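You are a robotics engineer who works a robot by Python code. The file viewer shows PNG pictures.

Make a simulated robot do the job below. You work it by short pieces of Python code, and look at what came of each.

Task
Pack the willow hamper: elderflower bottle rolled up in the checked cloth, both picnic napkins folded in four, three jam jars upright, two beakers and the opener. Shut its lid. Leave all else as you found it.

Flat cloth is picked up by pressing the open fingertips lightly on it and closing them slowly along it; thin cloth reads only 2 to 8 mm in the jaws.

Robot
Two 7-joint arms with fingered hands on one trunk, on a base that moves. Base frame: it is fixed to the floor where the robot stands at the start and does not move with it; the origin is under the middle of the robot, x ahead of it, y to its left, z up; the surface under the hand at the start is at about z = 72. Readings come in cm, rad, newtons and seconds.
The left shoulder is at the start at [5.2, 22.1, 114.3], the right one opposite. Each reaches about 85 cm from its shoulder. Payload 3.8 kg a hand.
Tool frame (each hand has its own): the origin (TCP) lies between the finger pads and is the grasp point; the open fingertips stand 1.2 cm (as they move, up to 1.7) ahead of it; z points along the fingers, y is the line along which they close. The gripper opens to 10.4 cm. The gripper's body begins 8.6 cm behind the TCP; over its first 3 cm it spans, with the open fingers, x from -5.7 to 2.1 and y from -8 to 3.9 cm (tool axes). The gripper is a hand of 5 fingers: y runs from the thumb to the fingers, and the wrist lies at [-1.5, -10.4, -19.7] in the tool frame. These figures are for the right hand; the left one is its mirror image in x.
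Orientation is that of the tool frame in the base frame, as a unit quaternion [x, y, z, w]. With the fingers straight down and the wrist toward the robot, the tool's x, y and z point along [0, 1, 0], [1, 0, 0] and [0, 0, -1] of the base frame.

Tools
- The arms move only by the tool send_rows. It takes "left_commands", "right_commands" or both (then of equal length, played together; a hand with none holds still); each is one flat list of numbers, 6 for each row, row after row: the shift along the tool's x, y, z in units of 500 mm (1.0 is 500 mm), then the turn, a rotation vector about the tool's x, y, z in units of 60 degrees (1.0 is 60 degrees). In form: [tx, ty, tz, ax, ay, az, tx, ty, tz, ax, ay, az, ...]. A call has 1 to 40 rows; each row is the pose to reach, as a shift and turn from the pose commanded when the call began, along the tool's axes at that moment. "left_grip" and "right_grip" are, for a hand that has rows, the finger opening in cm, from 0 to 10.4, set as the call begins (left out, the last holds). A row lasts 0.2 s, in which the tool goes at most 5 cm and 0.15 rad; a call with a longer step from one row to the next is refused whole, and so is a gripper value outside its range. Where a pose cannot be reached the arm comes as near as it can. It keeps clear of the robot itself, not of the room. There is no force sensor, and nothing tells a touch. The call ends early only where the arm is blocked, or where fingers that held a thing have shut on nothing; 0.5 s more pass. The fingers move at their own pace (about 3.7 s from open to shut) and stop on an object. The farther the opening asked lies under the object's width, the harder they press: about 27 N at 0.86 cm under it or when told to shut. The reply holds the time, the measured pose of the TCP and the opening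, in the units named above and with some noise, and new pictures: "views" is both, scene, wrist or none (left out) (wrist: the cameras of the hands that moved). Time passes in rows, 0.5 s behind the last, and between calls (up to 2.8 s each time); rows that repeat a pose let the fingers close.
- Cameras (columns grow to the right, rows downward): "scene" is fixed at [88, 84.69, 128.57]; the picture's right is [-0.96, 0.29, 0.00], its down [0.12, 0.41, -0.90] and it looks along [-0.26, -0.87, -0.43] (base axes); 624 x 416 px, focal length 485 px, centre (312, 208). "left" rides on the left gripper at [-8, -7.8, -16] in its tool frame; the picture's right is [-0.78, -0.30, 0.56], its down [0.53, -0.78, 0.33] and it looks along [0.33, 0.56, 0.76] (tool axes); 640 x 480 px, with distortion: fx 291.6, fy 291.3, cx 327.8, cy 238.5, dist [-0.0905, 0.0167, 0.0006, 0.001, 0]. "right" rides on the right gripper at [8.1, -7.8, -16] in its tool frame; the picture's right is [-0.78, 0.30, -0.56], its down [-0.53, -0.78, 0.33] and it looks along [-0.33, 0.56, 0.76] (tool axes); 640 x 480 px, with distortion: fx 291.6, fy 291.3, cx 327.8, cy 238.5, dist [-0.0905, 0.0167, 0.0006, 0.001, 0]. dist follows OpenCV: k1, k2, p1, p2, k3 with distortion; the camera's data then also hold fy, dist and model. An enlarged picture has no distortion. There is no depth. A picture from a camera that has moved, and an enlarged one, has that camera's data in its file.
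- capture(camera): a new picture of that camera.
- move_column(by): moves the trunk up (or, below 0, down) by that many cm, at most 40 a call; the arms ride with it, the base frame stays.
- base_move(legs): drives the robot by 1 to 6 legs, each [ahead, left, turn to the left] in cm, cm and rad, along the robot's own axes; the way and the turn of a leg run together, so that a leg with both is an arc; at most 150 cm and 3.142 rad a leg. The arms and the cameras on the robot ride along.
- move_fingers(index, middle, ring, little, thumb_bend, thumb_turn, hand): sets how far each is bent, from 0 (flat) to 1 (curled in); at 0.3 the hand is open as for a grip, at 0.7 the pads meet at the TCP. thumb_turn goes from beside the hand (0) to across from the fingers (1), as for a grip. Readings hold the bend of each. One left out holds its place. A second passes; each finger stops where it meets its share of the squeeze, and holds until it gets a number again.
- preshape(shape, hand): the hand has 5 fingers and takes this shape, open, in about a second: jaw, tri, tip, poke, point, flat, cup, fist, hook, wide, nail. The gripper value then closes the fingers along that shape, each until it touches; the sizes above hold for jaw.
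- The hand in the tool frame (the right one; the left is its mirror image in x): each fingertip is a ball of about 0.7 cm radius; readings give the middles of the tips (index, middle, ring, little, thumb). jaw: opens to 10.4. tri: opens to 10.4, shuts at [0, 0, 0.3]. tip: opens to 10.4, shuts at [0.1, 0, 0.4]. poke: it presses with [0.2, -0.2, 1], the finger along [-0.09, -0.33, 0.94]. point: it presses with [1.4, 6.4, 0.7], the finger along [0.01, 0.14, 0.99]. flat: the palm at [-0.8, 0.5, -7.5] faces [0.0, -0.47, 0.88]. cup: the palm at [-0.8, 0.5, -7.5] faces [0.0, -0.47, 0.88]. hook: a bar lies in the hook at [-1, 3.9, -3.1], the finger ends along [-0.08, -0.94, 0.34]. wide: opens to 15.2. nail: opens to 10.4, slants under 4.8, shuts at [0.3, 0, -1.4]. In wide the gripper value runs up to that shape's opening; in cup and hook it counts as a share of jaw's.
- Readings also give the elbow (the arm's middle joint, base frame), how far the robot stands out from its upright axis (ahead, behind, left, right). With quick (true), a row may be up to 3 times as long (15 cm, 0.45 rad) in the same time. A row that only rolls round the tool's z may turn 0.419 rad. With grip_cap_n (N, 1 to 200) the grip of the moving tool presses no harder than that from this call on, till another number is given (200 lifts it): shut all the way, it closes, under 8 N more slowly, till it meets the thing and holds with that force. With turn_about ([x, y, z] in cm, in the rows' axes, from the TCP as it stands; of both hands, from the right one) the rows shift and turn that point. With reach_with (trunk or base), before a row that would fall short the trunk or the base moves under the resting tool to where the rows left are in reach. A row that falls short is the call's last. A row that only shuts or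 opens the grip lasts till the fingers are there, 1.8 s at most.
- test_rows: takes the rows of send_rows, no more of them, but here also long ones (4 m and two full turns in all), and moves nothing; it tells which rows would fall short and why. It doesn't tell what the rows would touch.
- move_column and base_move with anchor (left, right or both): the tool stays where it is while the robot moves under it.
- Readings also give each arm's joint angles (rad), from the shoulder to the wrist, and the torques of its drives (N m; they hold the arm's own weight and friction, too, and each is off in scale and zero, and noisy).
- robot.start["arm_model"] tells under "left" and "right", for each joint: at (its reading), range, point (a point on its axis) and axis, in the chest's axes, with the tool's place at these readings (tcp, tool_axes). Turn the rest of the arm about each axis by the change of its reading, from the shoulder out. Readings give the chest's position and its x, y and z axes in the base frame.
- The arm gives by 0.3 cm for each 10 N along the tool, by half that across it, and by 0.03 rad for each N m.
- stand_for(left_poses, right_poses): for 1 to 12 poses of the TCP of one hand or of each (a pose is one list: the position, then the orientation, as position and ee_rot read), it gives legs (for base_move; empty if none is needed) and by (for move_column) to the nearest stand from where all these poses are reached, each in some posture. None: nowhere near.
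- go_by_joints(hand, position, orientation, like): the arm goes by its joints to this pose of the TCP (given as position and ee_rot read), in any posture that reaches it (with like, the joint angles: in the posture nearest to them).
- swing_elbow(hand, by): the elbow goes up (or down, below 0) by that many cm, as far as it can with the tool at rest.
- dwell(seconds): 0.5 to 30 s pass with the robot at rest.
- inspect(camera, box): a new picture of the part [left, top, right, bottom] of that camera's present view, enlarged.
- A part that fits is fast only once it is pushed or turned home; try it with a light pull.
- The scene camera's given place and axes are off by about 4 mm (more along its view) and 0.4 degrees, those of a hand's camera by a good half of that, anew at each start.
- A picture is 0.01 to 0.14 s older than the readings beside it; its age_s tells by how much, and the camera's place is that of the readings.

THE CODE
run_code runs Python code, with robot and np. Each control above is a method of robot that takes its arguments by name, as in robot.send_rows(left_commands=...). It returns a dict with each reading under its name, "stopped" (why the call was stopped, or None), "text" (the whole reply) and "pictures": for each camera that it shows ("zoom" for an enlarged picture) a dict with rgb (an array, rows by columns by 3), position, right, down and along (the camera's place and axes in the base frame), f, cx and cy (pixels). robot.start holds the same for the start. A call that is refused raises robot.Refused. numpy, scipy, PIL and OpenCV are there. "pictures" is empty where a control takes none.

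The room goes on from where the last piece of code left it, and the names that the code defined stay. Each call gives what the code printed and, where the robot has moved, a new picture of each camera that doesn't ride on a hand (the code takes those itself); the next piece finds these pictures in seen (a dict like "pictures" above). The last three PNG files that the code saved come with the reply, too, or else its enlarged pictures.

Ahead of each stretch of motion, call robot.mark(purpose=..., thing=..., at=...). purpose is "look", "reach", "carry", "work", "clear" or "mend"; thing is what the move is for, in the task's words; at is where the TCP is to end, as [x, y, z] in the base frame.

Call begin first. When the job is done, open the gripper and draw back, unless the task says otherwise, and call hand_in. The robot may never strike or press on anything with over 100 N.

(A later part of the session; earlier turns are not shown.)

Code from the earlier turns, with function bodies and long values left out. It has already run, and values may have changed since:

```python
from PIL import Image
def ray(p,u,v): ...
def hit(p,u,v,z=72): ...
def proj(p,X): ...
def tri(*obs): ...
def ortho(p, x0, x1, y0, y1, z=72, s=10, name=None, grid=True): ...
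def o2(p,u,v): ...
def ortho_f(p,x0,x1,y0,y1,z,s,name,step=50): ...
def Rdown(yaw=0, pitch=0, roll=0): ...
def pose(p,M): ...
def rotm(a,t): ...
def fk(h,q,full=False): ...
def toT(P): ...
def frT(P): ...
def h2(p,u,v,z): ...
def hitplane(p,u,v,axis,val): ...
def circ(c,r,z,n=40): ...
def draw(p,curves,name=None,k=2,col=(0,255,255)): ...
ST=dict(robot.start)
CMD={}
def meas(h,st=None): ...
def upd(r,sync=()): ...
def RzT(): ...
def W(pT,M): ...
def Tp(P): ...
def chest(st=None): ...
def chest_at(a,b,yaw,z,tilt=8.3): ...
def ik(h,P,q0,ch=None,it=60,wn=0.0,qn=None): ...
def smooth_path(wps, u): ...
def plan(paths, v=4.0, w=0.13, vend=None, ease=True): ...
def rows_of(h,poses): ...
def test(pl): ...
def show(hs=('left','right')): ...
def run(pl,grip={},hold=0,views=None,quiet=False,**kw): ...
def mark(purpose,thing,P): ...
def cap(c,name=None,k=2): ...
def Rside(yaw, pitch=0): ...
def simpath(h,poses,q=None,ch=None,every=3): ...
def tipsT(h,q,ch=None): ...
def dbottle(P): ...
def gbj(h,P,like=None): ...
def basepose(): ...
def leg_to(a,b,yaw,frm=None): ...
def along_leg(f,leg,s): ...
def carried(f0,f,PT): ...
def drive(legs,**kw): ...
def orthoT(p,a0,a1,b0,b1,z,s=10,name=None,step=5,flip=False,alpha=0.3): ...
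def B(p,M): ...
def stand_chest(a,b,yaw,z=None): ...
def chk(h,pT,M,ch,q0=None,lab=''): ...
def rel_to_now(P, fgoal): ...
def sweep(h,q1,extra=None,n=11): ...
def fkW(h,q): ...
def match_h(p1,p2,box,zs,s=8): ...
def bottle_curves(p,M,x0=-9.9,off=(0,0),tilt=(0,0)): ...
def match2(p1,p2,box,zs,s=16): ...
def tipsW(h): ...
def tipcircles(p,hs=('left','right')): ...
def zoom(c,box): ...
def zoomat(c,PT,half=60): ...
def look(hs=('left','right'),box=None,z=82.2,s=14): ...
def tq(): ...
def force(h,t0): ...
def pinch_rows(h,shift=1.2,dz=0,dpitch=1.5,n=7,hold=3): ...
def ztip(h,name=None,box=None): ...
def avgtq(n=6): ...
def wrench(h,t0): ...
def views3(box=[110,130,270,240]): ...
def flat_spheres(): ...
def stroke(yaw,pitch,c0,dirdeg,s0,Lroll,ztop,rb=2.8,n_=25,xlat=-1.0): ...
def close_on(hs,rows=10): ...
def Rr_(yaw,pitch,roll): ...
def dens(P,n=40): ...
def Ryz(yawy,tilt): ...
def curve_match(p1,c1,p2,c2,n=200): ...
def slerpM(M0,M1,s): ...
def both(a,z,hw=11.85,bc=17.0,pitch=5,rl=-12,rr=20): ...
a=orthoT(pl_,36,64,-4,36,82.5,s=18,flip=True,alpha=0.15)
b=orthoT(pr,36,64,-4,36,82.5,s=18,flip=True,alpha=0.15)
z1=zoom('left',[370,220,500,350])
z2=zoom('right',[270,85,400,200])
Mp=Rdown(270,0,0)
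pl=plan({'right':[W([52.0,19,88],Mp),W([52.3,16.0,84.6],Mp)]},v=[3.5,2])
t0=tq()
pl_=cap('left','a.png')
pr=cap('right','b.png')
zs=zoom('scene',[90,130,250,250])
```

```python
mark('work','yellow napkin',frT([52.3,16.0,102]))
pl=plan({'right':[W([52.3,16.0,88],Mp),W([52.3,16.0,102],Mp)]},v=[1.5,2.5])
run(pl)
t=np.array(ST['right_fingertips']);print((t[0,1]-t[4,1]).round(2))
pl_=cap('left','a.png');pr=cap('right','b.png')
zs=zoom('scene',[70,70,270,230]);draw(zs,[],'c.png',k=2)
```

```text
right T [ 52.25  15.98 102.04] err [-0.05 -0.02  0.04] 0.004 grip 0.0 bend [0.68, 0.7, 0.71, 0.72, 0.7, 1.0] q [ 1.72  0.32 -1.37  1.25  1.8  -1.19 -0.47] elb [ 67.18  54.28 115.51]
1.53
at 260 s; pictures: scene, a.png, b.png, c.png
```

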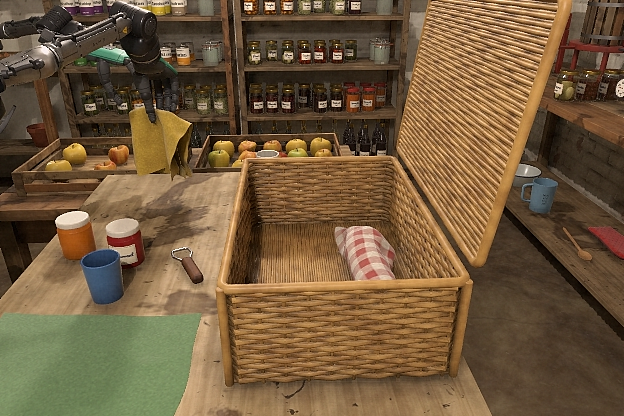

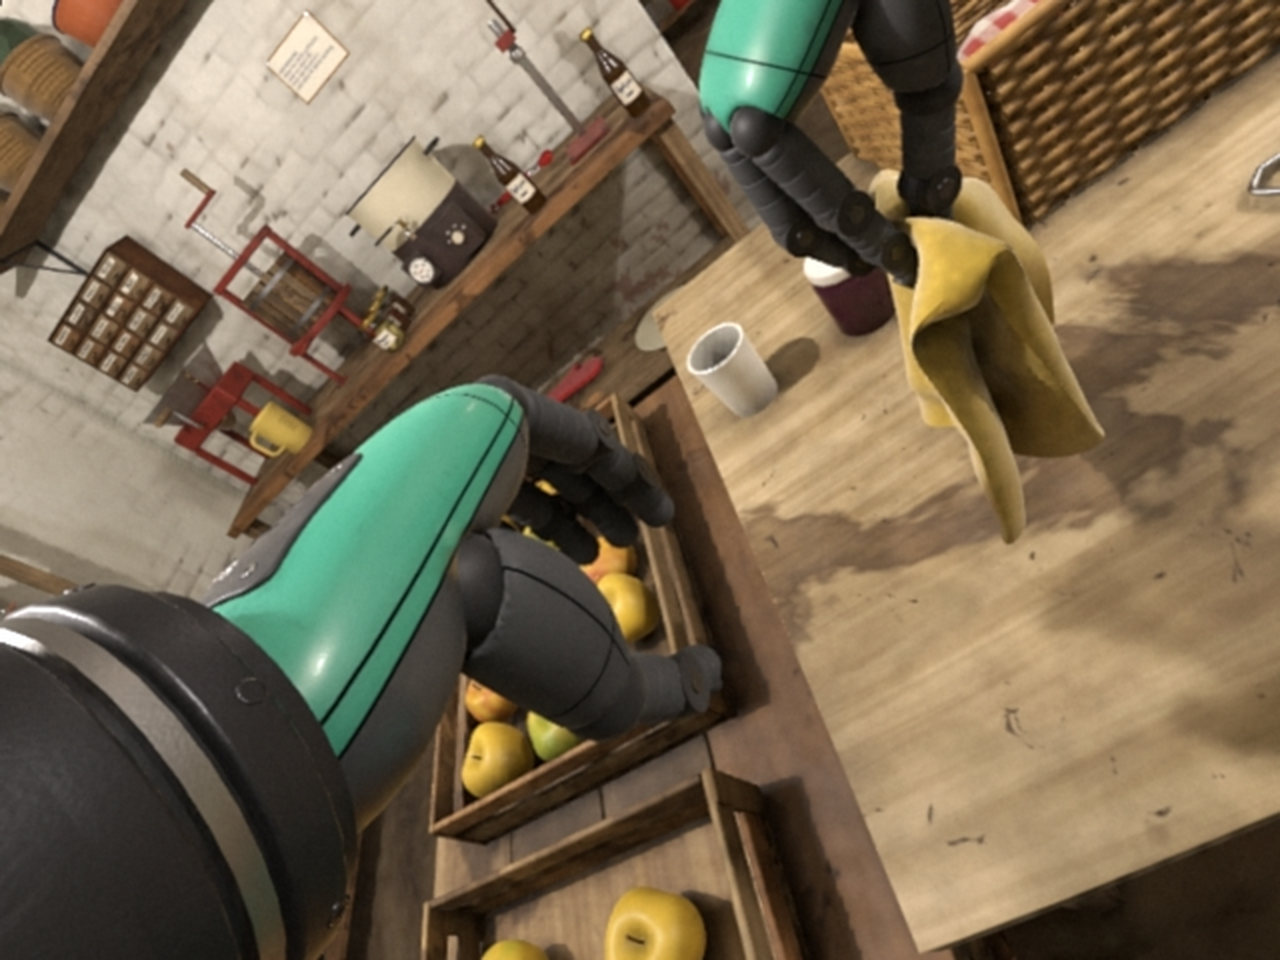

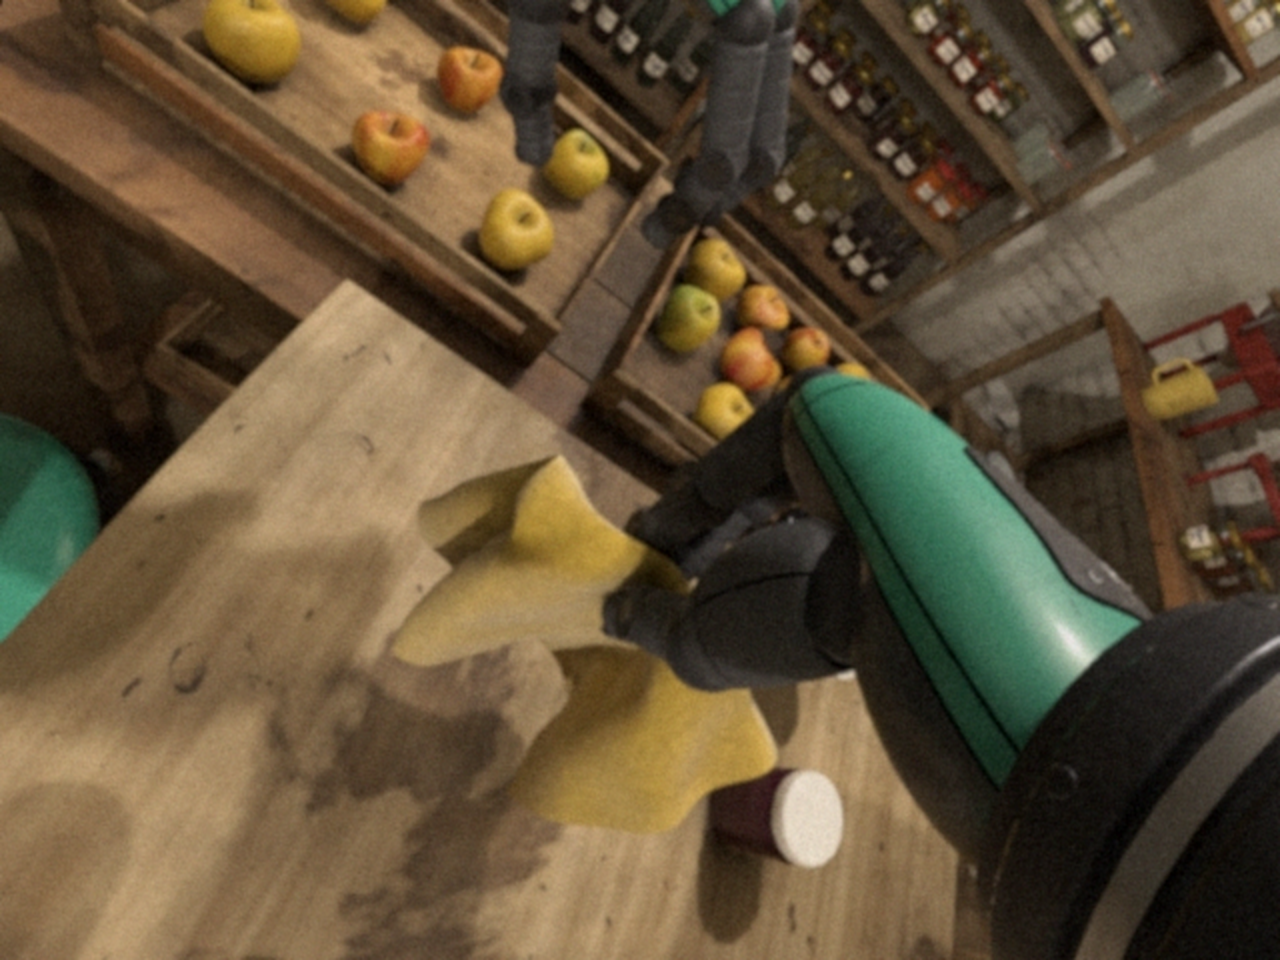

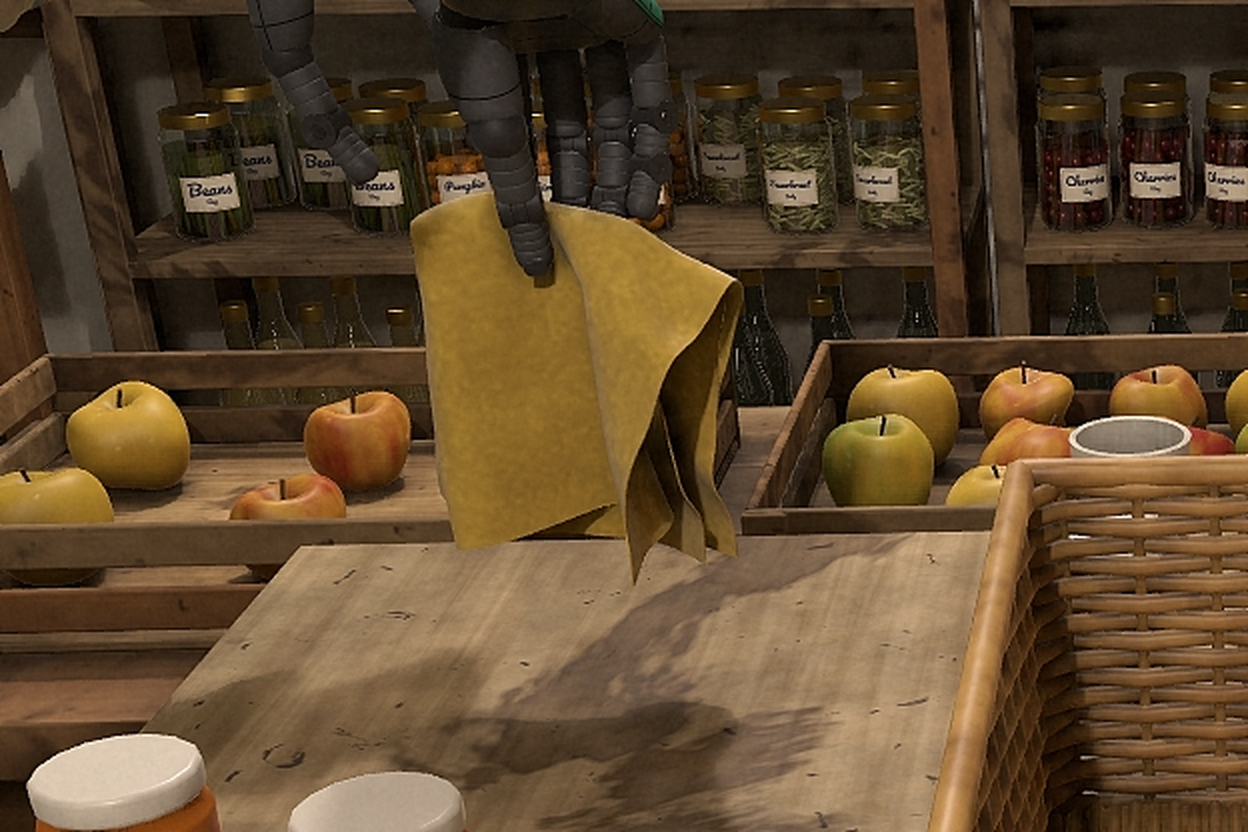

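```python
for lab,obs in dict(sp_minus=[o2(pl_,1012,542),o2(pr,420,520)],sp_plus=[o2(pl_,1103,438),o2(pr,393,652),o2(zs,462,549)],C2=[o2(zs,635,585),o2(pr,520,795)],hemtop=[o2(zs,740,283),o2(pr,776,762)],sptop=[o2(zs,413,225),o2(pr,560,458),o2(pl_,915,335)]).items():
    X,e_=tri(*obs);print(lab,toT(X),e_)
for st in[(94,40,210),(95,42,205),(96,42,210),(97,44,215)]:
    ch=stand_chest(*st);q=ST['right_joint angles'];print(st)
    for P in([24.5,56,114],[24.5,54,97],[24.5,37.5,86.5]):
        q=chk('right',P,Rdown(270,0,0),ch,q,str(P))
print(ST['stands out'],ST['chest position'])
```

```text
sp_minus [58.49 12.87 89.77] [0.64, 0.64]
sp_plus [56.53 18.94 89.61] [0.64, 0.51, 0.14]
C2 [48.71 22.56 89.21] [0.15, 0.15]
hemtop [ 44.    18.82 100.64] [0.1, 0.1]
sptop [ 57.27  13.52 102.25] [0.84, 0.5, 0.74]
(94, 40, 210)
[24.5, 56, 114] right [ 1.7   0.91 -0.55  0.75  1.43 -2.01 -1.13] err 0.0 0.00 d 60 elb [ 51.  66. 117.] wr [ 23.  66. 134.]
[24.5, 54, 97] right [ 1.07  0.98 -0.32  1.06  1.53 -1.72 -1.16] err 0.0 0.00 d 57 elb [ 54.  70. 107.] wr [ 23.  64. 117.]
[24.5, 37.5, 86.5] right [ 1.07  0.69 -0.52  1.    1.39 -1.42 -1.06] err 0.0 0.00 d 57 elb [ 53.  62. 102.] wr [ 23.  48. 106.]
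(95, 42, 205)
[24.5, 56, 114] right [ 1.83  0.59 -0.26  0.43  0.95 -2.01 -1.29] err 0.0 0.00 d 62 elb [ 53.  64. 120.] wr [ 23.  66. 134.]
[24.5, 54, 97] right [ 1.26  0.76 -0.4   0.88  1.37 -1.74 -1.2 ] err 0.0 0.00 d 59 elb [ 54.  69. 107.] wr [ 23.  64. 117.]
[24.5, 37.5, 86.5] right [ 1.23  0.42 -0.47  0.7   1.2  -1.45 -1.18] err 0.0 0.00 d 60 elb [ 54.  59. 104.] wr [ 23.  48. 106.]
(96, 42, 210)
[24.5, 56, 114] right [ 1.81  0.75 -0.43  0.51  1.15 -2.01 -1.25] err 0.0 0.00 d 62 elb [ 53.  64. 119.] wr [ 23.  66. 134.]
[24.5, 54, 97] right [ 1.19  0.88 -0.34  0.92  1.41 -1.74 -1.2 ] err 0.0 0.00 d 58 elb [ 54.  69. 107.] wr [ 23.  64. 117.]
[24.5, 37.5, 86.5] right [ 1.17  0.55 -0.45  0.79  1.27 -1.45 -1.15] err 0.0 0.00 d 60 elb [ 54.  60. 104.] wr [ 23.  48. 106.]
(97, 44, 215)
[24.5, 56, 114] right [ 1.77  0.86 -0.45  0.59  1.22 -2.01 -1.19] err 0.0 0.00 d 61 elb [ 52.  66. 118.] wr [ 23.  66. 134.]
[24.5, 54, 97] right [ 1.11  0.96 -0.28  0.96  1.44 -1.72 -1.17] err 0.0 0.00 d 58 elb [ 54.  70. 107.] wr [ 23.  64. 117.]
[24.5, 37.5, 86.5] right [ 1.13  0.63 -0.42  0.82  1.28 -1.44 -1.12] err 0.0 0.00 d 59 elb [ 53.  60. 103.] wr [ 23.  48. 106.]
[63.0, 38.0, 57.0, 36.0] [145.89, -18.03, 115.13]
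at 260 s; pictures: none, as the robot has not moved
```

```python
mark('carry','yellow napkin',frT([24.5,37.5,86.5]))
drive([leg_to(94.5,40,210)])
show()
ch=chest()
p0,M0=Tp(CMD['right'])
path=[W([42,17,110],Rdown(278,8,0)),W([31,32,113.5],Rdown(272,12,0)),W([25,47,111],Rdown(270,8,0)),W([24.5,56,102],Rdown(270,2,0)),W([24.5,56,97.5],Rdown(270,0,0))]
pl=plan({'right':path},v=[4,4.5,4,3.5,2.5])
simpath('right',pl['right']);test(pl)
```

```text
base [94.16 39.71] -149.9 None [63.0, 36.0, 57.0, 36.0] grips 4.49 0.0
left T [ 60.28  -4.22 102.93] err [0. 0. 0.] 0.000 grip 4.49 bend [0.52, 0.53, 0.52, 0.53, 0.53, 1.0] q [ 1.7   1.35 -1.4   2.22  1.1  -0.97  0.74] elb [107.03 -10.53 115.01]
right T [ 48.54   6.73 101.95] err [0. 0. 0.] 0.000 grip 0.0 bend [0.68, 0.7, 0.71, 0.72, 0.7, 1.0] q [ 1.72  0.32 -1.37  1.25  1.8  -1.19 -0.47] elb [ 50.85  47.75 115.51]
0 [ 1.73  0.35 -1.36  1.27  1.8  -1.18 -0.45] 0.0 0.00 elb [ 50.5   48.68 115.6 ] wr [ 43.44  17.24 122.4 ]
3 [ 1.76  0.64 -1.27  1.45  1.85 -1.19 -0.39] 0.0 0.00 elb [ 49.49  56.98 116.59] wr [ 39.75  27.43 127.39]
6 [ 1.75  0.85 -1.18  1.41  1.96 -1.27 -0.54] 0.0 0.00 elb [ 50.31  63.41 116.54] wr [ 33.46  38.46 129.9 ]
9 [ 1.75  0.99 -1.13  1.23  2.03 -1.42 -0.75] 0.0 0.00 elb [ 51.5   67.2  116.51] wr [ 27.66  49.34 130.55]
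12 [ 1.76  1.06 -1.13  1.03  2.03 -1.58 -0.97] 0.0 0.00 elb [ 52.38  69.2  116.59] wr [ 23.85  58.88 129.39]
15 [ 1.68  1.17 -1.15  0.98  2.02 -1.62 -1.15] 0.0 0.00 elb [ 53.86  72.01 115.28] wr [ 22.94  65.65 124.69]
18 [ 1.54  1.24 -1.2   1.04  2.03 -1.51 -1.24] 0.0 0.00 elb [ 54.87  73.52 113.51] wr [ 23.    66.51 117.95]
19 [ 1.53  1.24 -1.2   1.05  2.03 -1.49 -1.24] 0.0 0.00 elb [ 54.92  73.57 113.33] wr [ 23.    66.45 117.22]
20 rows: every row is in reach
at 263 s; pictures: scene
```

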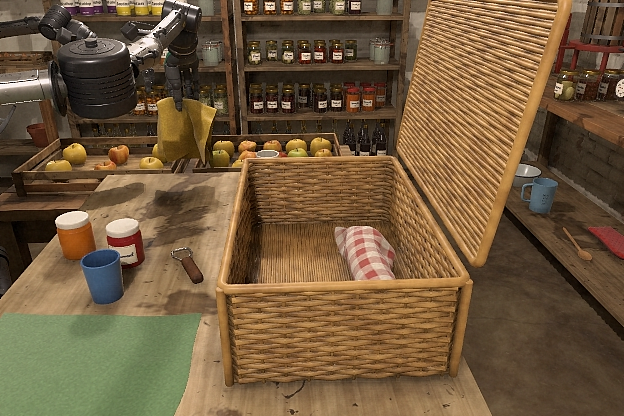

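```python
path=[W([42,17,110.5],Rdown(278,8,0)),W([31,32,114],Rdown(272,12,0)),W([24.6,47,111.5],Rdown(270,8,0)),W([24.0,56,102],Rdown(270,2,0)),W([24.0,56,97.5],Rdown(270,0,0))]
pl=plan({'right':path},v=[4,4.5,4,3.5,2.5])
run(pl)
t=np.array(ST['right_fingertips']);print((t[0,1]-t[4,1]).round(2))
pr=cap('right','b.png')
zs=zoom('scene',[210,100,450,300]);draw(zs,[],'c.png',k=2)
```

```text
right T [24.13 56.05 97.57] err [0.13 0.05 0.07] 0.004 grip 0.0 bend [0.68, 0.7, 0.72, 0.72, 0.7, 1.0] q [ 1.5   1.22 -1.15  1.01  2.   -1.51 -1.25] elb [ 54.79  73.02 113.11]
1.53
at 271 s; pictures: scene, b.png, c.png
```

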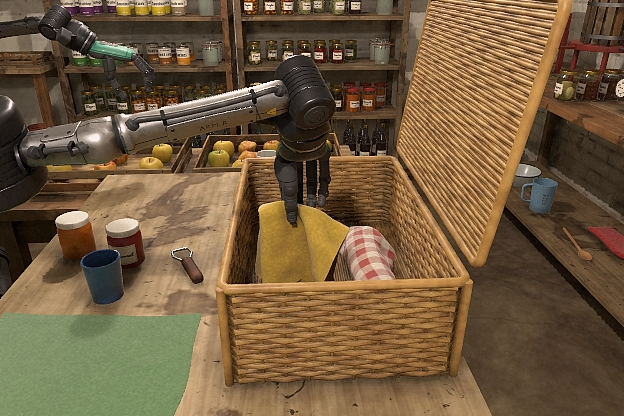

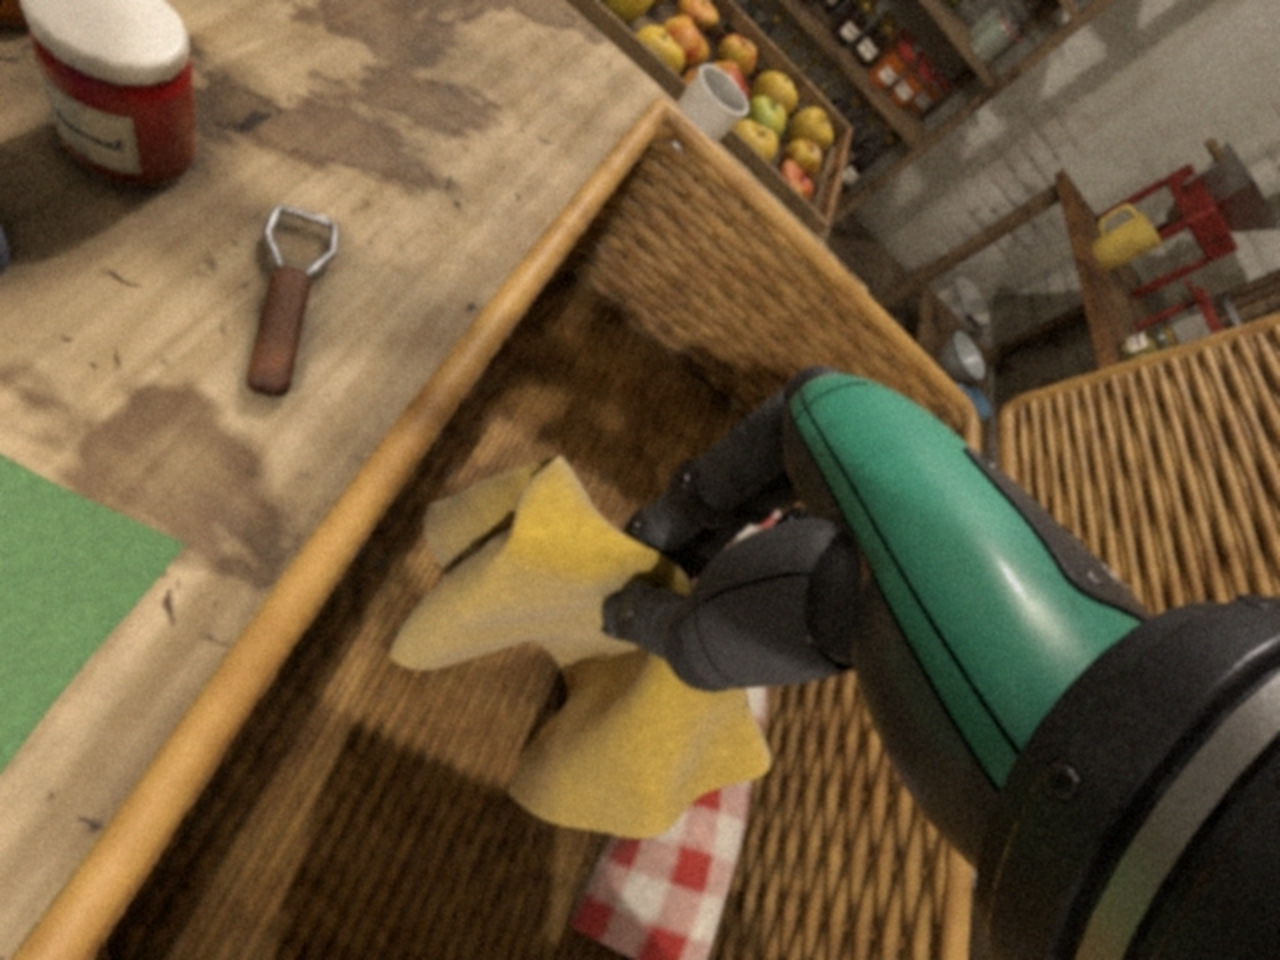

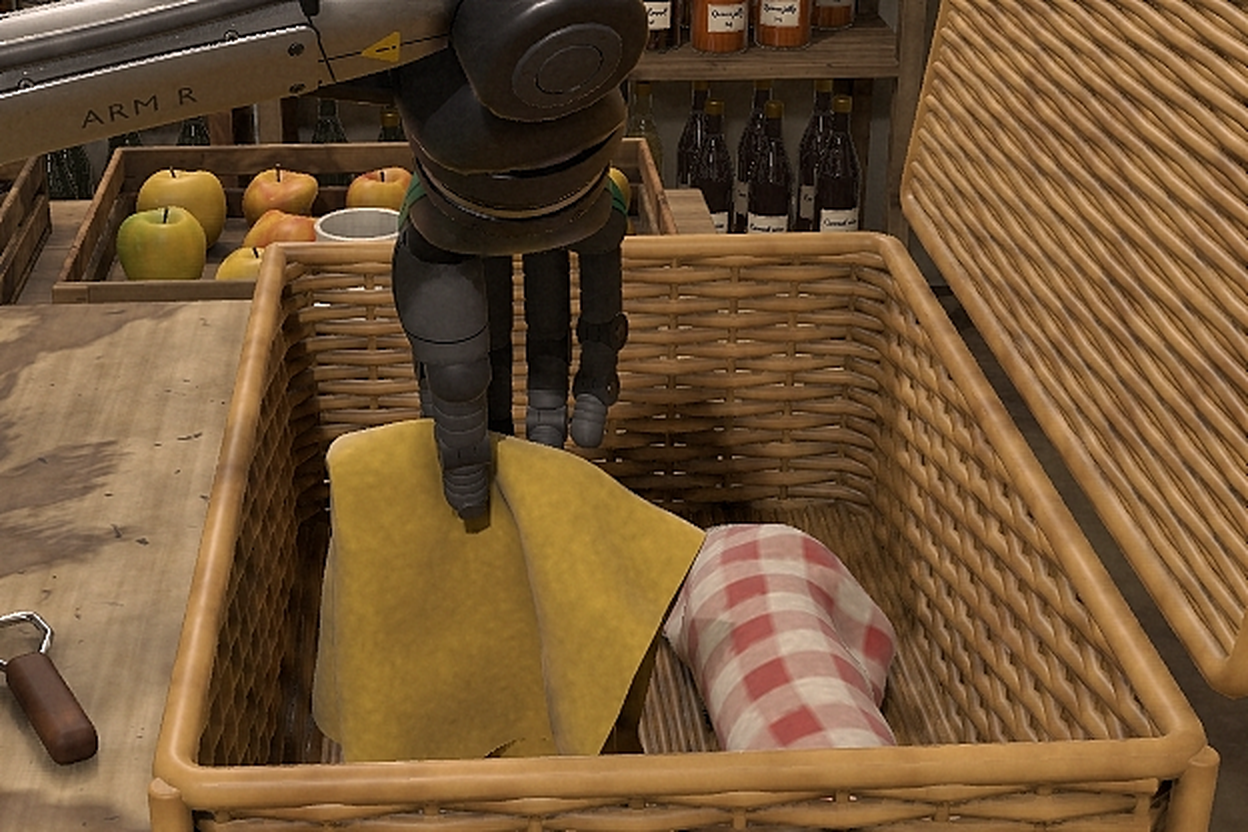

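```python
path=[W([24.0,54,95.6],Rdown(276,0,0)),W([24.0,49,94.6],Rdown(283,0,0)),W([24.0,44,91.5],Rdown(284,0,0)),W([24.0,40.5,88.6],Rdown(284,0,0)),W([24.0,38.3,86.7],Rdown(284,0,0))]
pl=plan({'right':path},v=[1.5,1.8,1.8,1.6,1.3])
q=simpath('right',pl['right'],every=4)
run(pl)
pr=cap('right','b.png')
zs=zoom('scene',[210,100,450,300]);draw(zs,[],'c.png',k=2)
```

```text
0 [ 1.49  1.2  -1.15  0.98  2.   -1.52 -1.28] 0.0 0.00 elb [ 54.39  72.56 112.89] wr [ 22.3   66.25 116.78]
4 [ 1.5   1.03 -1.17  0.88  1.99 -1.57 -1.41] 0.0 0.00 elb [ 52.11  68.22 112.06] wr [ 20.32  59.98 114.58]
8 [ 1.47  0.9  -1.19  0.84  1.97 -1.49 -1.4 ] 0.0 0.00 elb [ 51.03  64.87 110.74] wr [ 20.02  53.79 111.23]
12 [ 1.43  0.78 -1.21  0.76  1.96 -1.41 -1.41] 0.0 0.00 elb [ 50.48  61.62 109.3 ] wr [ 20.02  49.25 107.45]
14 [ 1.42  0.75 -1.21  0.73  1.95 -1.39 -1.42] 0.0 0.00 elb [ 50.39  60.57 108.92] wr [ 20.02  48.07 106.42]
right T [24.12 38.31 86.81] err [0.12 0.01 0.11] 0.007 grip 0.0 bend [0.68, 0.7, 0.72, 0.72, 0.7, 1.0] q [ 1.44  0.77 -1.27  0.76  2.   -1.36 -1.41] elb [ 50.48  61.2  109.3 ]
at 274 s; pictures: scene, b.png, c.png
```

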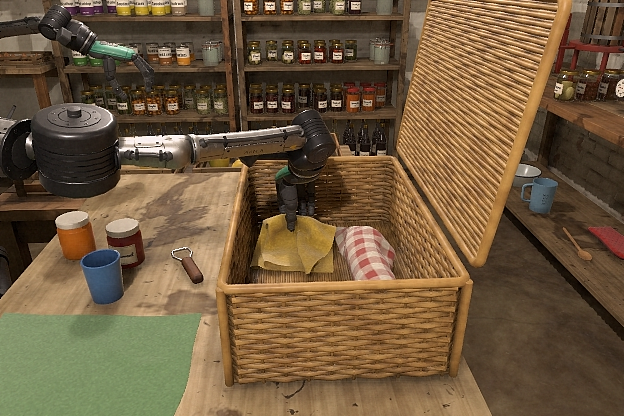

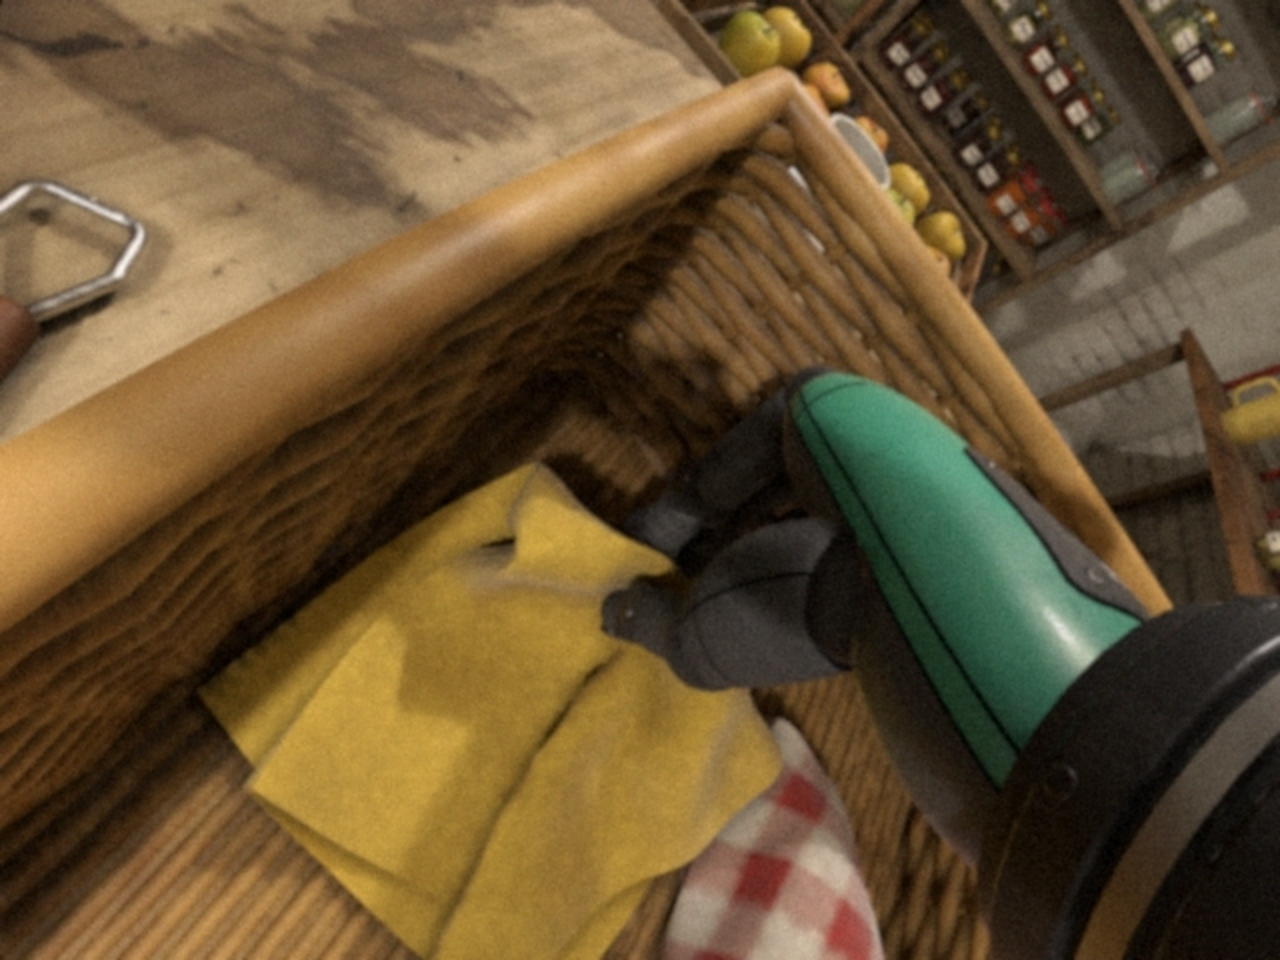

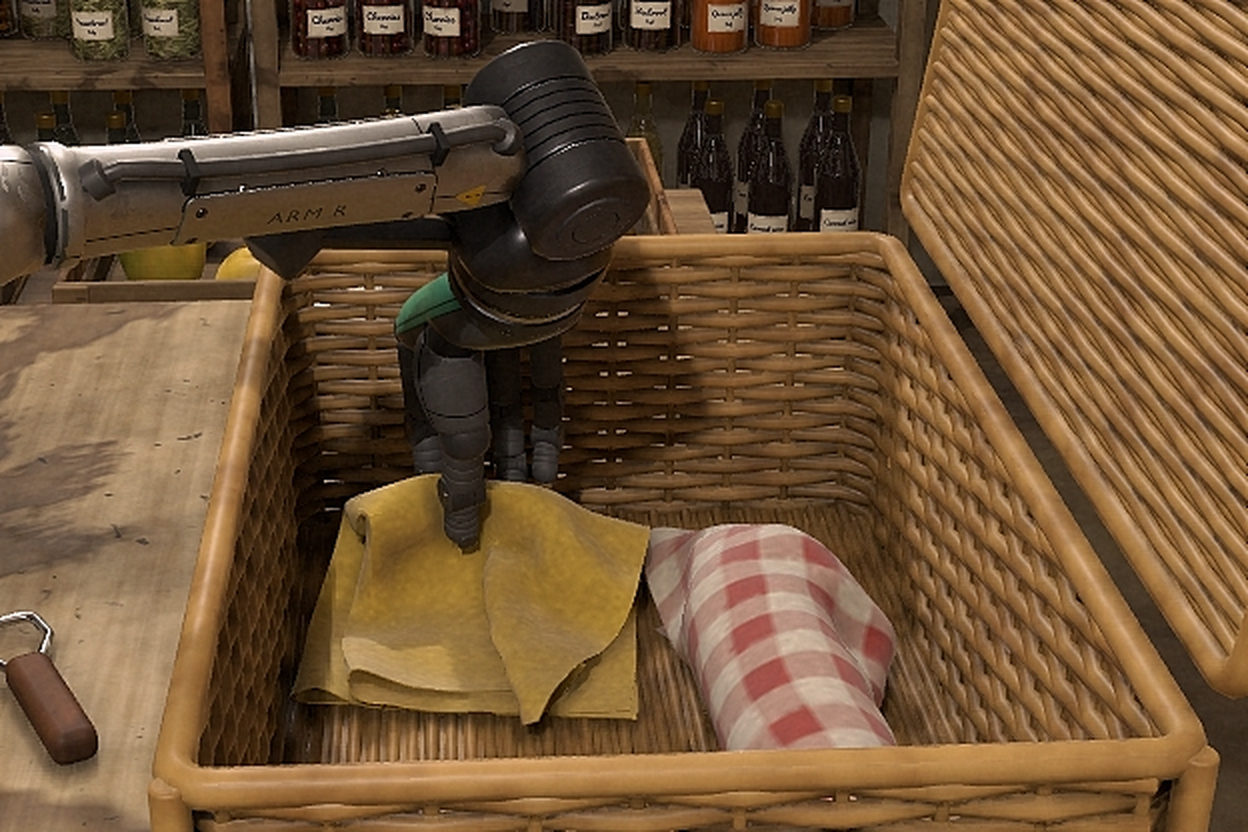

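```python
mark('clear','yellow napkin',frT([25,41,104]))
path=[W([24.0,38.7,86.5],Rdown(282,0,0)),W([24.0,38.8,89],Rdown(278,0,0)),W([24.2,39.5,95],Rdown(272,0,0)),W([25,42,103],Rdown(265,0,0))]
pl=plan({'right':path},v=[0.15,1.2,2.5,3.5])
run(pl,grip={'right':3.4})
pr=cap('right','b.png')
zs=zoom('scene',[230,180,410,300]);draw(zs,[],'c.png',k=2)
```

```text
right T [ 25.2   42.   103.09] err [ 0.2  -0.    0.09] 0.007 grip 3.4 bend [0.57, 0.57, 0.57, 0.57, 0.56, 1.0] q [ 1.66  1.05 -1.22  1.18  1.9  -1.39 -0.83] elb [ 52.23  68.87 114.59]
at 277 s; pictures: scene, b.png, c.png
```

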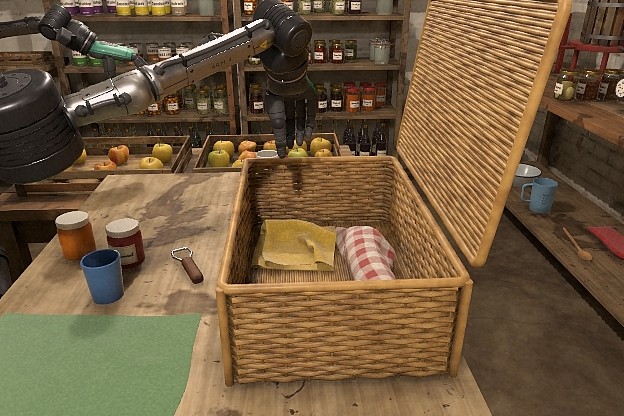

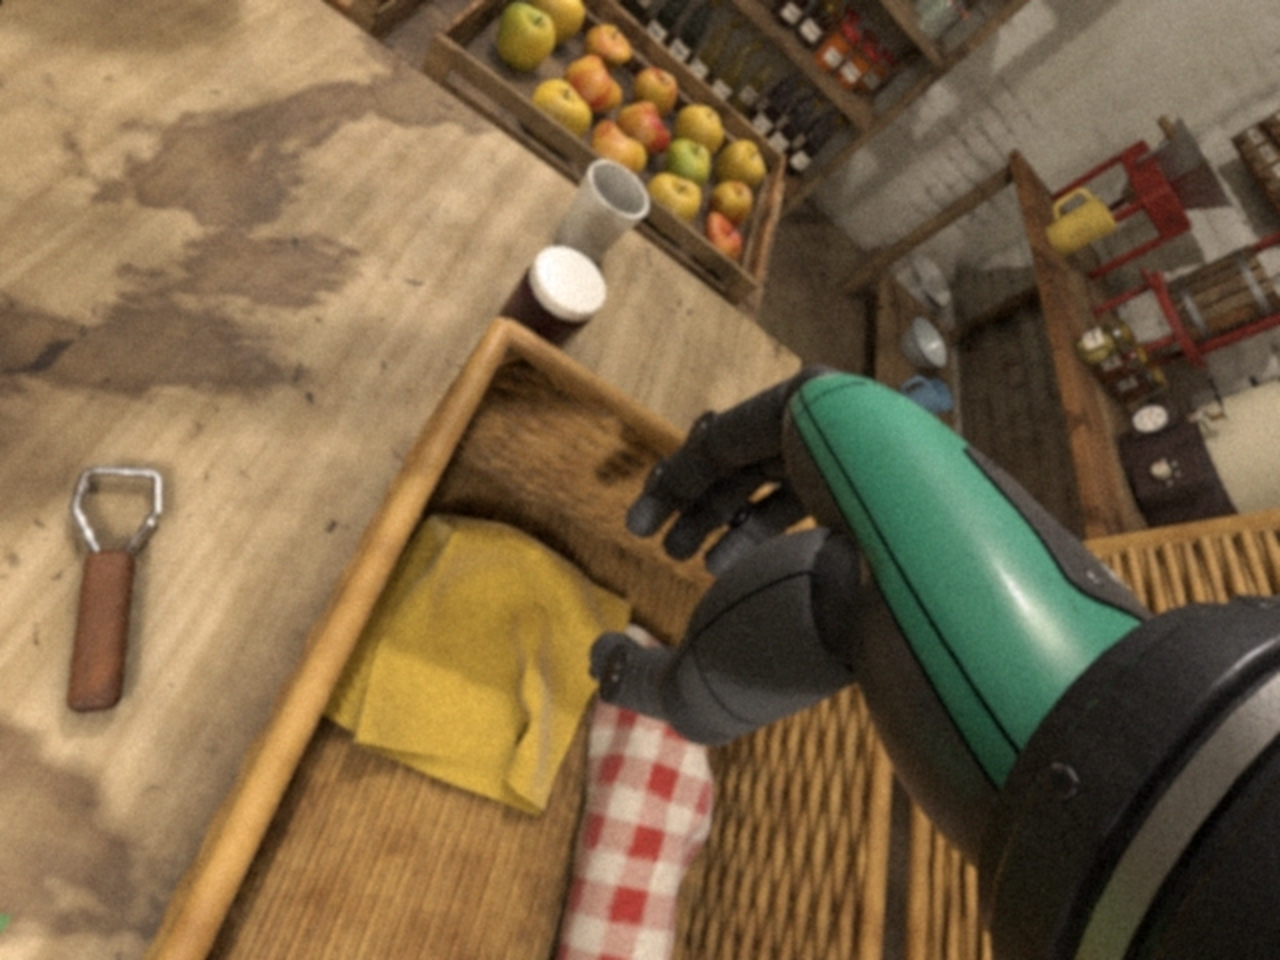

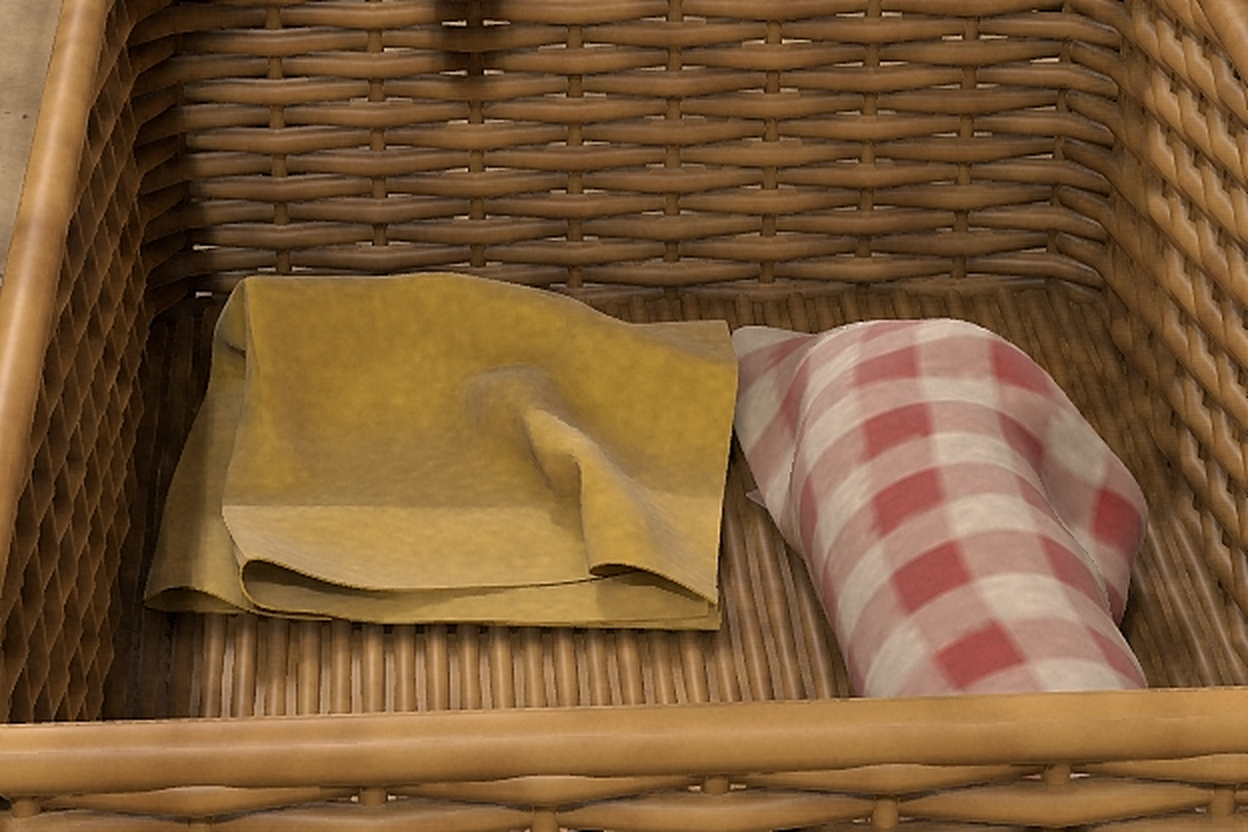

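```python
ps=cap('scene')
print('yellow scene',[h2(zs,u,v,z).round(1) for u,v,z in[(145,602,83.5),(720,630,83),(728,322,86),(245,277,87)]])
print('yellow right',[h2(pr,u,v,z).round(1) for u,v,z in[(325,718,83.5),(540,812,83),(630,605,86),(435,517,87)]])
print(toT(tri(o2(zs,245,277),o2(pr,435,517))[0]),toT(tri(o2(zs,728,322),o2(pr,630,603))[0]),toT(tri(o2(zs,720,630),o2(pr,540,812))[0]),toT(tri(o2(zs,243,565),o2(pr,357,738))[0]))
a=orthoT(pr,0,60,25,75,83,s=14,flip=True,alpha=0.2,name='a.png')
b=orthoT(ps,30,75,30,95,82.1,s=14,flip=True,alpha=0.2,name='b.png')
pl_=cap('left','c.png')
```

```text
yellow scene [array([31.3, 48.5, 83.5]), array([17. , 50.1, 83. ]), array([15.6, 39.3, 86. ]), array([28.8, 37.6, 87. ])]
yellow right [array([30.8, 48.1, 83.5]), array([17.3, 49.4, 83. ]), array([16.6, 36.3, 86. ]), array([30.4, 36.9, 87. ])]
[29.6  36.49 86.28] [15.27 35.21 83.76] [17.01 49.42 82.55] [28.91 48.5  84.43]
at 277 s; pictures: a.png, b.png, c.png
```

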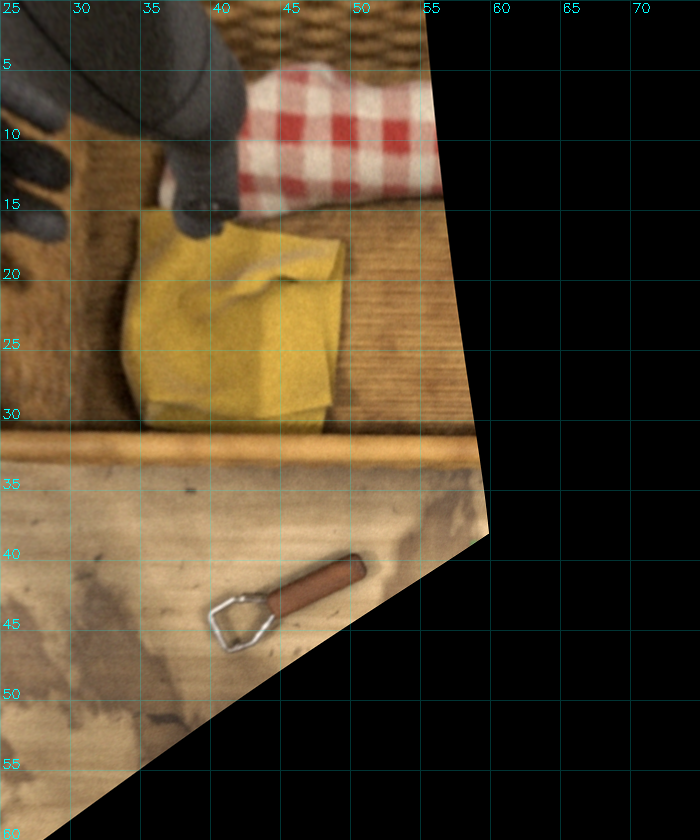

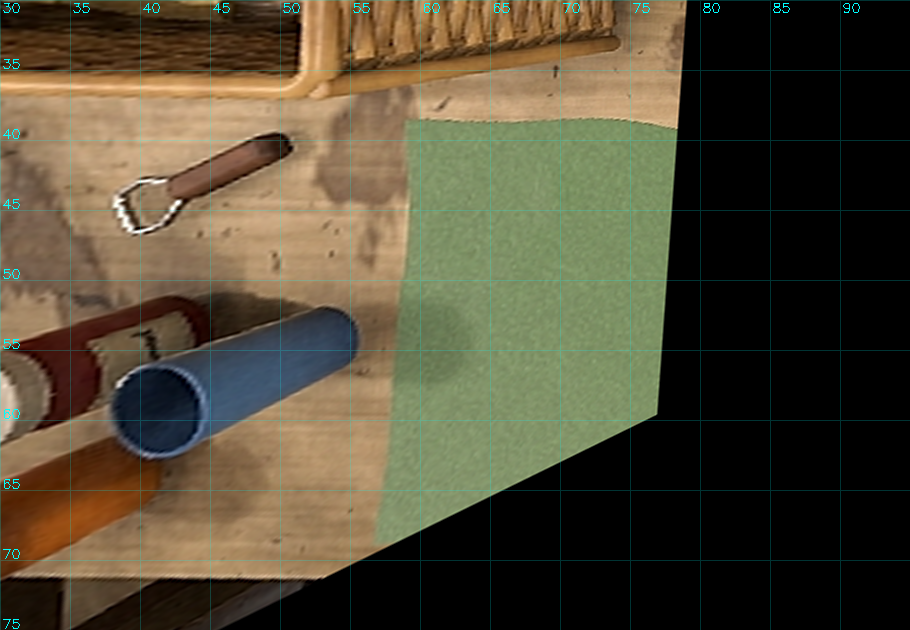

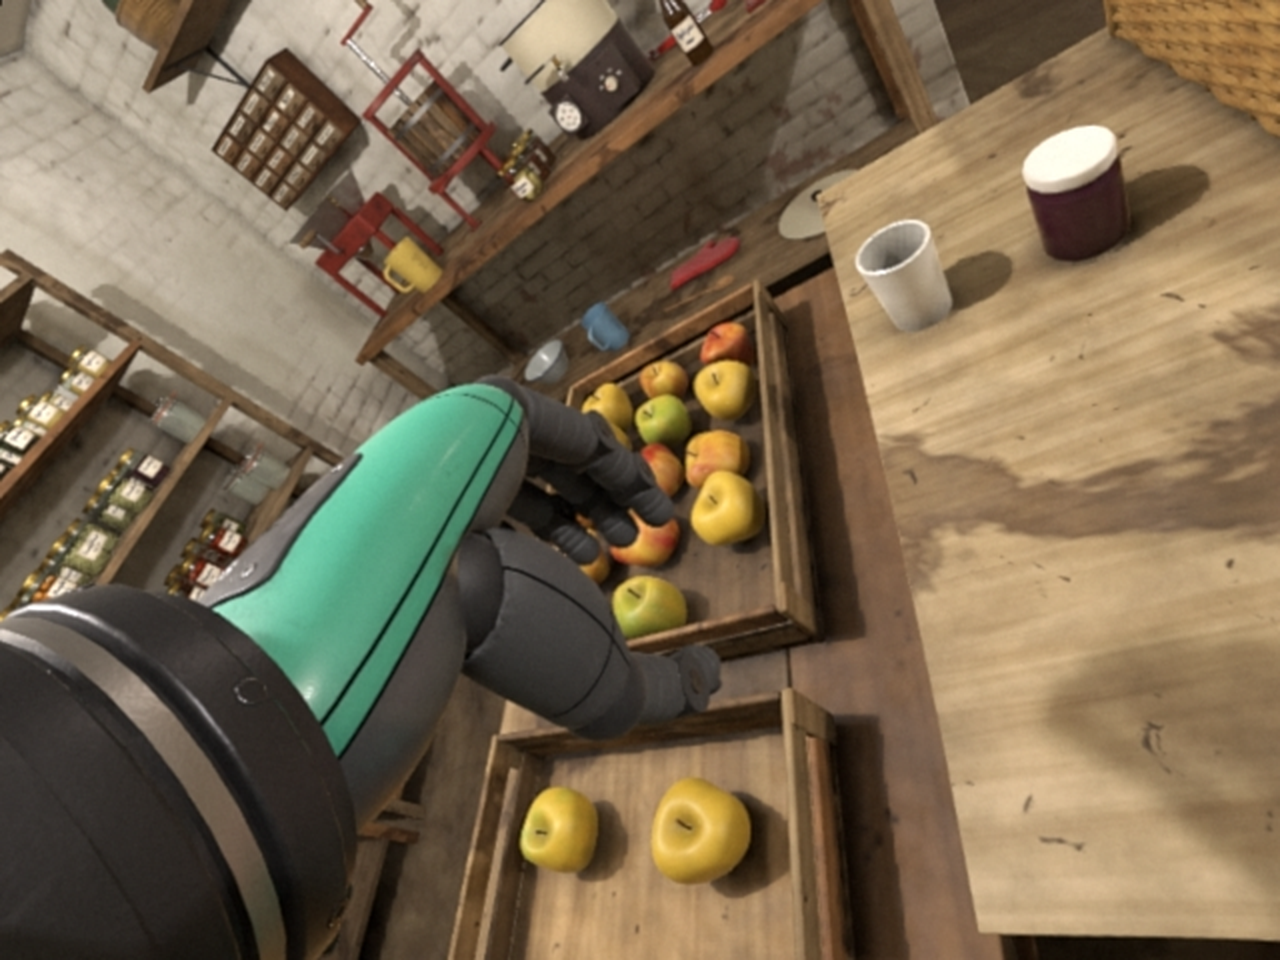

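```python
for st in[(100,52,168),(102,52,172),(98,50,165)]:
    ch=stand_chest(*st);print(st)
    ql=ST['left_joint angles'];qr=ST['right_joint angles']
    for a,z in[(54,83),(49,99),(63,86)]:
        ql=chk('left',[a,63,z],Rdown(176),ch,ql,'%d %d'%(a,z));qr=chk('right',[a+1,85,z],Rdown(176),ch,qr,'%d %d'%(a,z))
    qr=chk('right',[59,73,83],Rdown(268),ch,qr,'fold2');qr=chk('right',[59,73,102],Rdown(268),ch,qr,'fold2 up')
```

```text
(100, 52, 168)
54 83 left [ 0.79  0.26 -1.02  1.88  0.1  -1.74  1.15] err 0.0 0.00 d 41 elb [72. 30. 92.] wr [ 64.  61. 103.]
54 83 right [ 0.66  1.03 -0.71  2.02  0.71 -1.14  0.67] err 0.0 0.00 d 38 elb [ 95. 100. 101.] wr [ 66.  86. 103.]
49 99 left [ 1.31  0.29 -1.03  1.8   0.57 -1.88  1.2 ] err 0.0 0.00 d 43 elb [ 63.  31. 105.] wr [ 59.  61. 119.]
49 99 right [ 1.12  0.9  -0.72  1.89  0.95 -1.47  0.57] err 0.0 0.00 d 41 elb [ 87.  99. 105.] wr [ 61.  86. 119.]
63 86 left [ 0.68  0.19 -1.07  2.13 -0.05 -1.98  1.17] err 0.0 0.00 d 35 elb [75. 32. 90.] wr [ 73.  61. 106.]
63 86 right [ 0.45  1.43 -0.59  2.36  0.78 -1.02  0.89] err 0.0 0.00 d 29 elb [102. 103. 110.] wr [ 75.  86. 106.]
fold2 right [ 0.91  0.8  -0.88  1.73  1.62 -1.36 -1.06] err 0.0 0.00 d 45 elb [ 88.  97. 100.] wr [ 58.  83. 103.]
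fold2 up right [ 1.26  0.78 -0.78  1.78  1.83 -1.64 -0.79] err 0.0 0.00 d 44 elb [ 84.  98. 107.] wr [ 58.  83. 122.]
(102, 52, 172)
54 83 left [ 0.85  0.18 -1.04  1.76  0.13 -1.67  1.11] err 0.0 0.00 d 44 elb [74. 31. 93.] wr [ 64.  61. 103.]
54 83 right [ 0.61  1.08 -0.66  2.    0.73 -1.11  0.69] err 0.0 0.00 d 39 elb [ 95. 100. 102.] wr [ 66.  86. 103.]
49 99 left [ 1.34  0.19 -1.04  1.66  0.55 -1.81  1.12] err 0.0 0.00 d 46 elb [ 67.  32. 105.] wr [ 59.  61. 119.]
49 99 right [ 1.09  0.95 -0.67  1.87  0.95 -1.47  0.57] err 0.0 0.00 d 42 elb [ 88.  99. 106.] wr [ 61.  86. 119.]
63 86 left [ 0.76  0.16 -1.09  2.04  0.02 -1.92  1.16] err 0.0 0.00 d 38 elb [76. 31. 91.] wr [ 73.  61. 106.]
63 86 right [ 0.46  1.52 -0.62  2.35  0.8  -0.96  0.96] err 0.0 0.00 d 30 elb [101. 104. 112.] wr [ 75.  86. 106.]
fold2 right [ 0.88  0.84 -0.83  1.71  1.62 -1.36 -1.07] err 0.0 0.00 d 45 elb [ 88.  97. 100.] wr [ 58.  83. 103.]
fold2 up right [ 1.23  0.83 -0.73  1.76  1.82 -1.65 -0.8 ] err 0.0 0.00 d 44 elb [ 84.  97. 107.] wr [ 58.  83. 122.]
(98, 50, 165)
54 83 left [ 0.75  0.24 -1.01  1.92  0.04 -1.8   1.19] err 0.0 0.00 d 41 elb [69. 30. 92.] wr [ 64.  61. 103.]
54 83 right [ 0.66  1.04 -0.71  2.02  0.75 -1.11  0.62] err 0.0 0.00 d 38 elb [ 96.  99. 101.] wr [ 66.  86. 103.]
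49 99 left [ 1.3   0.29 -1.03  1.84  0.56 -1.94  1.26] err 0.0 0.00 d 42 elb [ 60.  31. 104.] wr [ 59.  61. 119.]
49 99 right [ 1.12  0.91 -0.73  1.89  0.98 -1.45  0.53] err 0.0 0.00 d 41 elb [ 88.  98. 106.] wr [ 61.  86. 119.]
63 86 left [ 1.01  0.29 -1.34  2.13  0.29 -2.01  1.58] err 0.0 0.00 d 35 elb [65. 30. 96.] wr [ 73.  61. 106.]
63 86 right [ 0.45  1.46 -0.6   2.36  0.83 -0.96  0.84] err 0.0 0.00 d 29 elb [103. 101. 111.] wr [ 75.  86. 106.]
fold2 right [ 0.91  0.81 -0.89  1.75  1.63 -1.38 -1.1 ] err 0.0 0.00 d 44 elb [ 88.  96. 100.] wr [ 58.  83. 103.]
fold2 up right [ 1.26  0.79 -0.78  1.79  1.85 -1.66 -0.82] err 0.0 0.00 d 43 elb [ 84.  96. 107.] wr [ 58.  83. 122.]
at 277 s; pictures: none, as the robot has not moved
```

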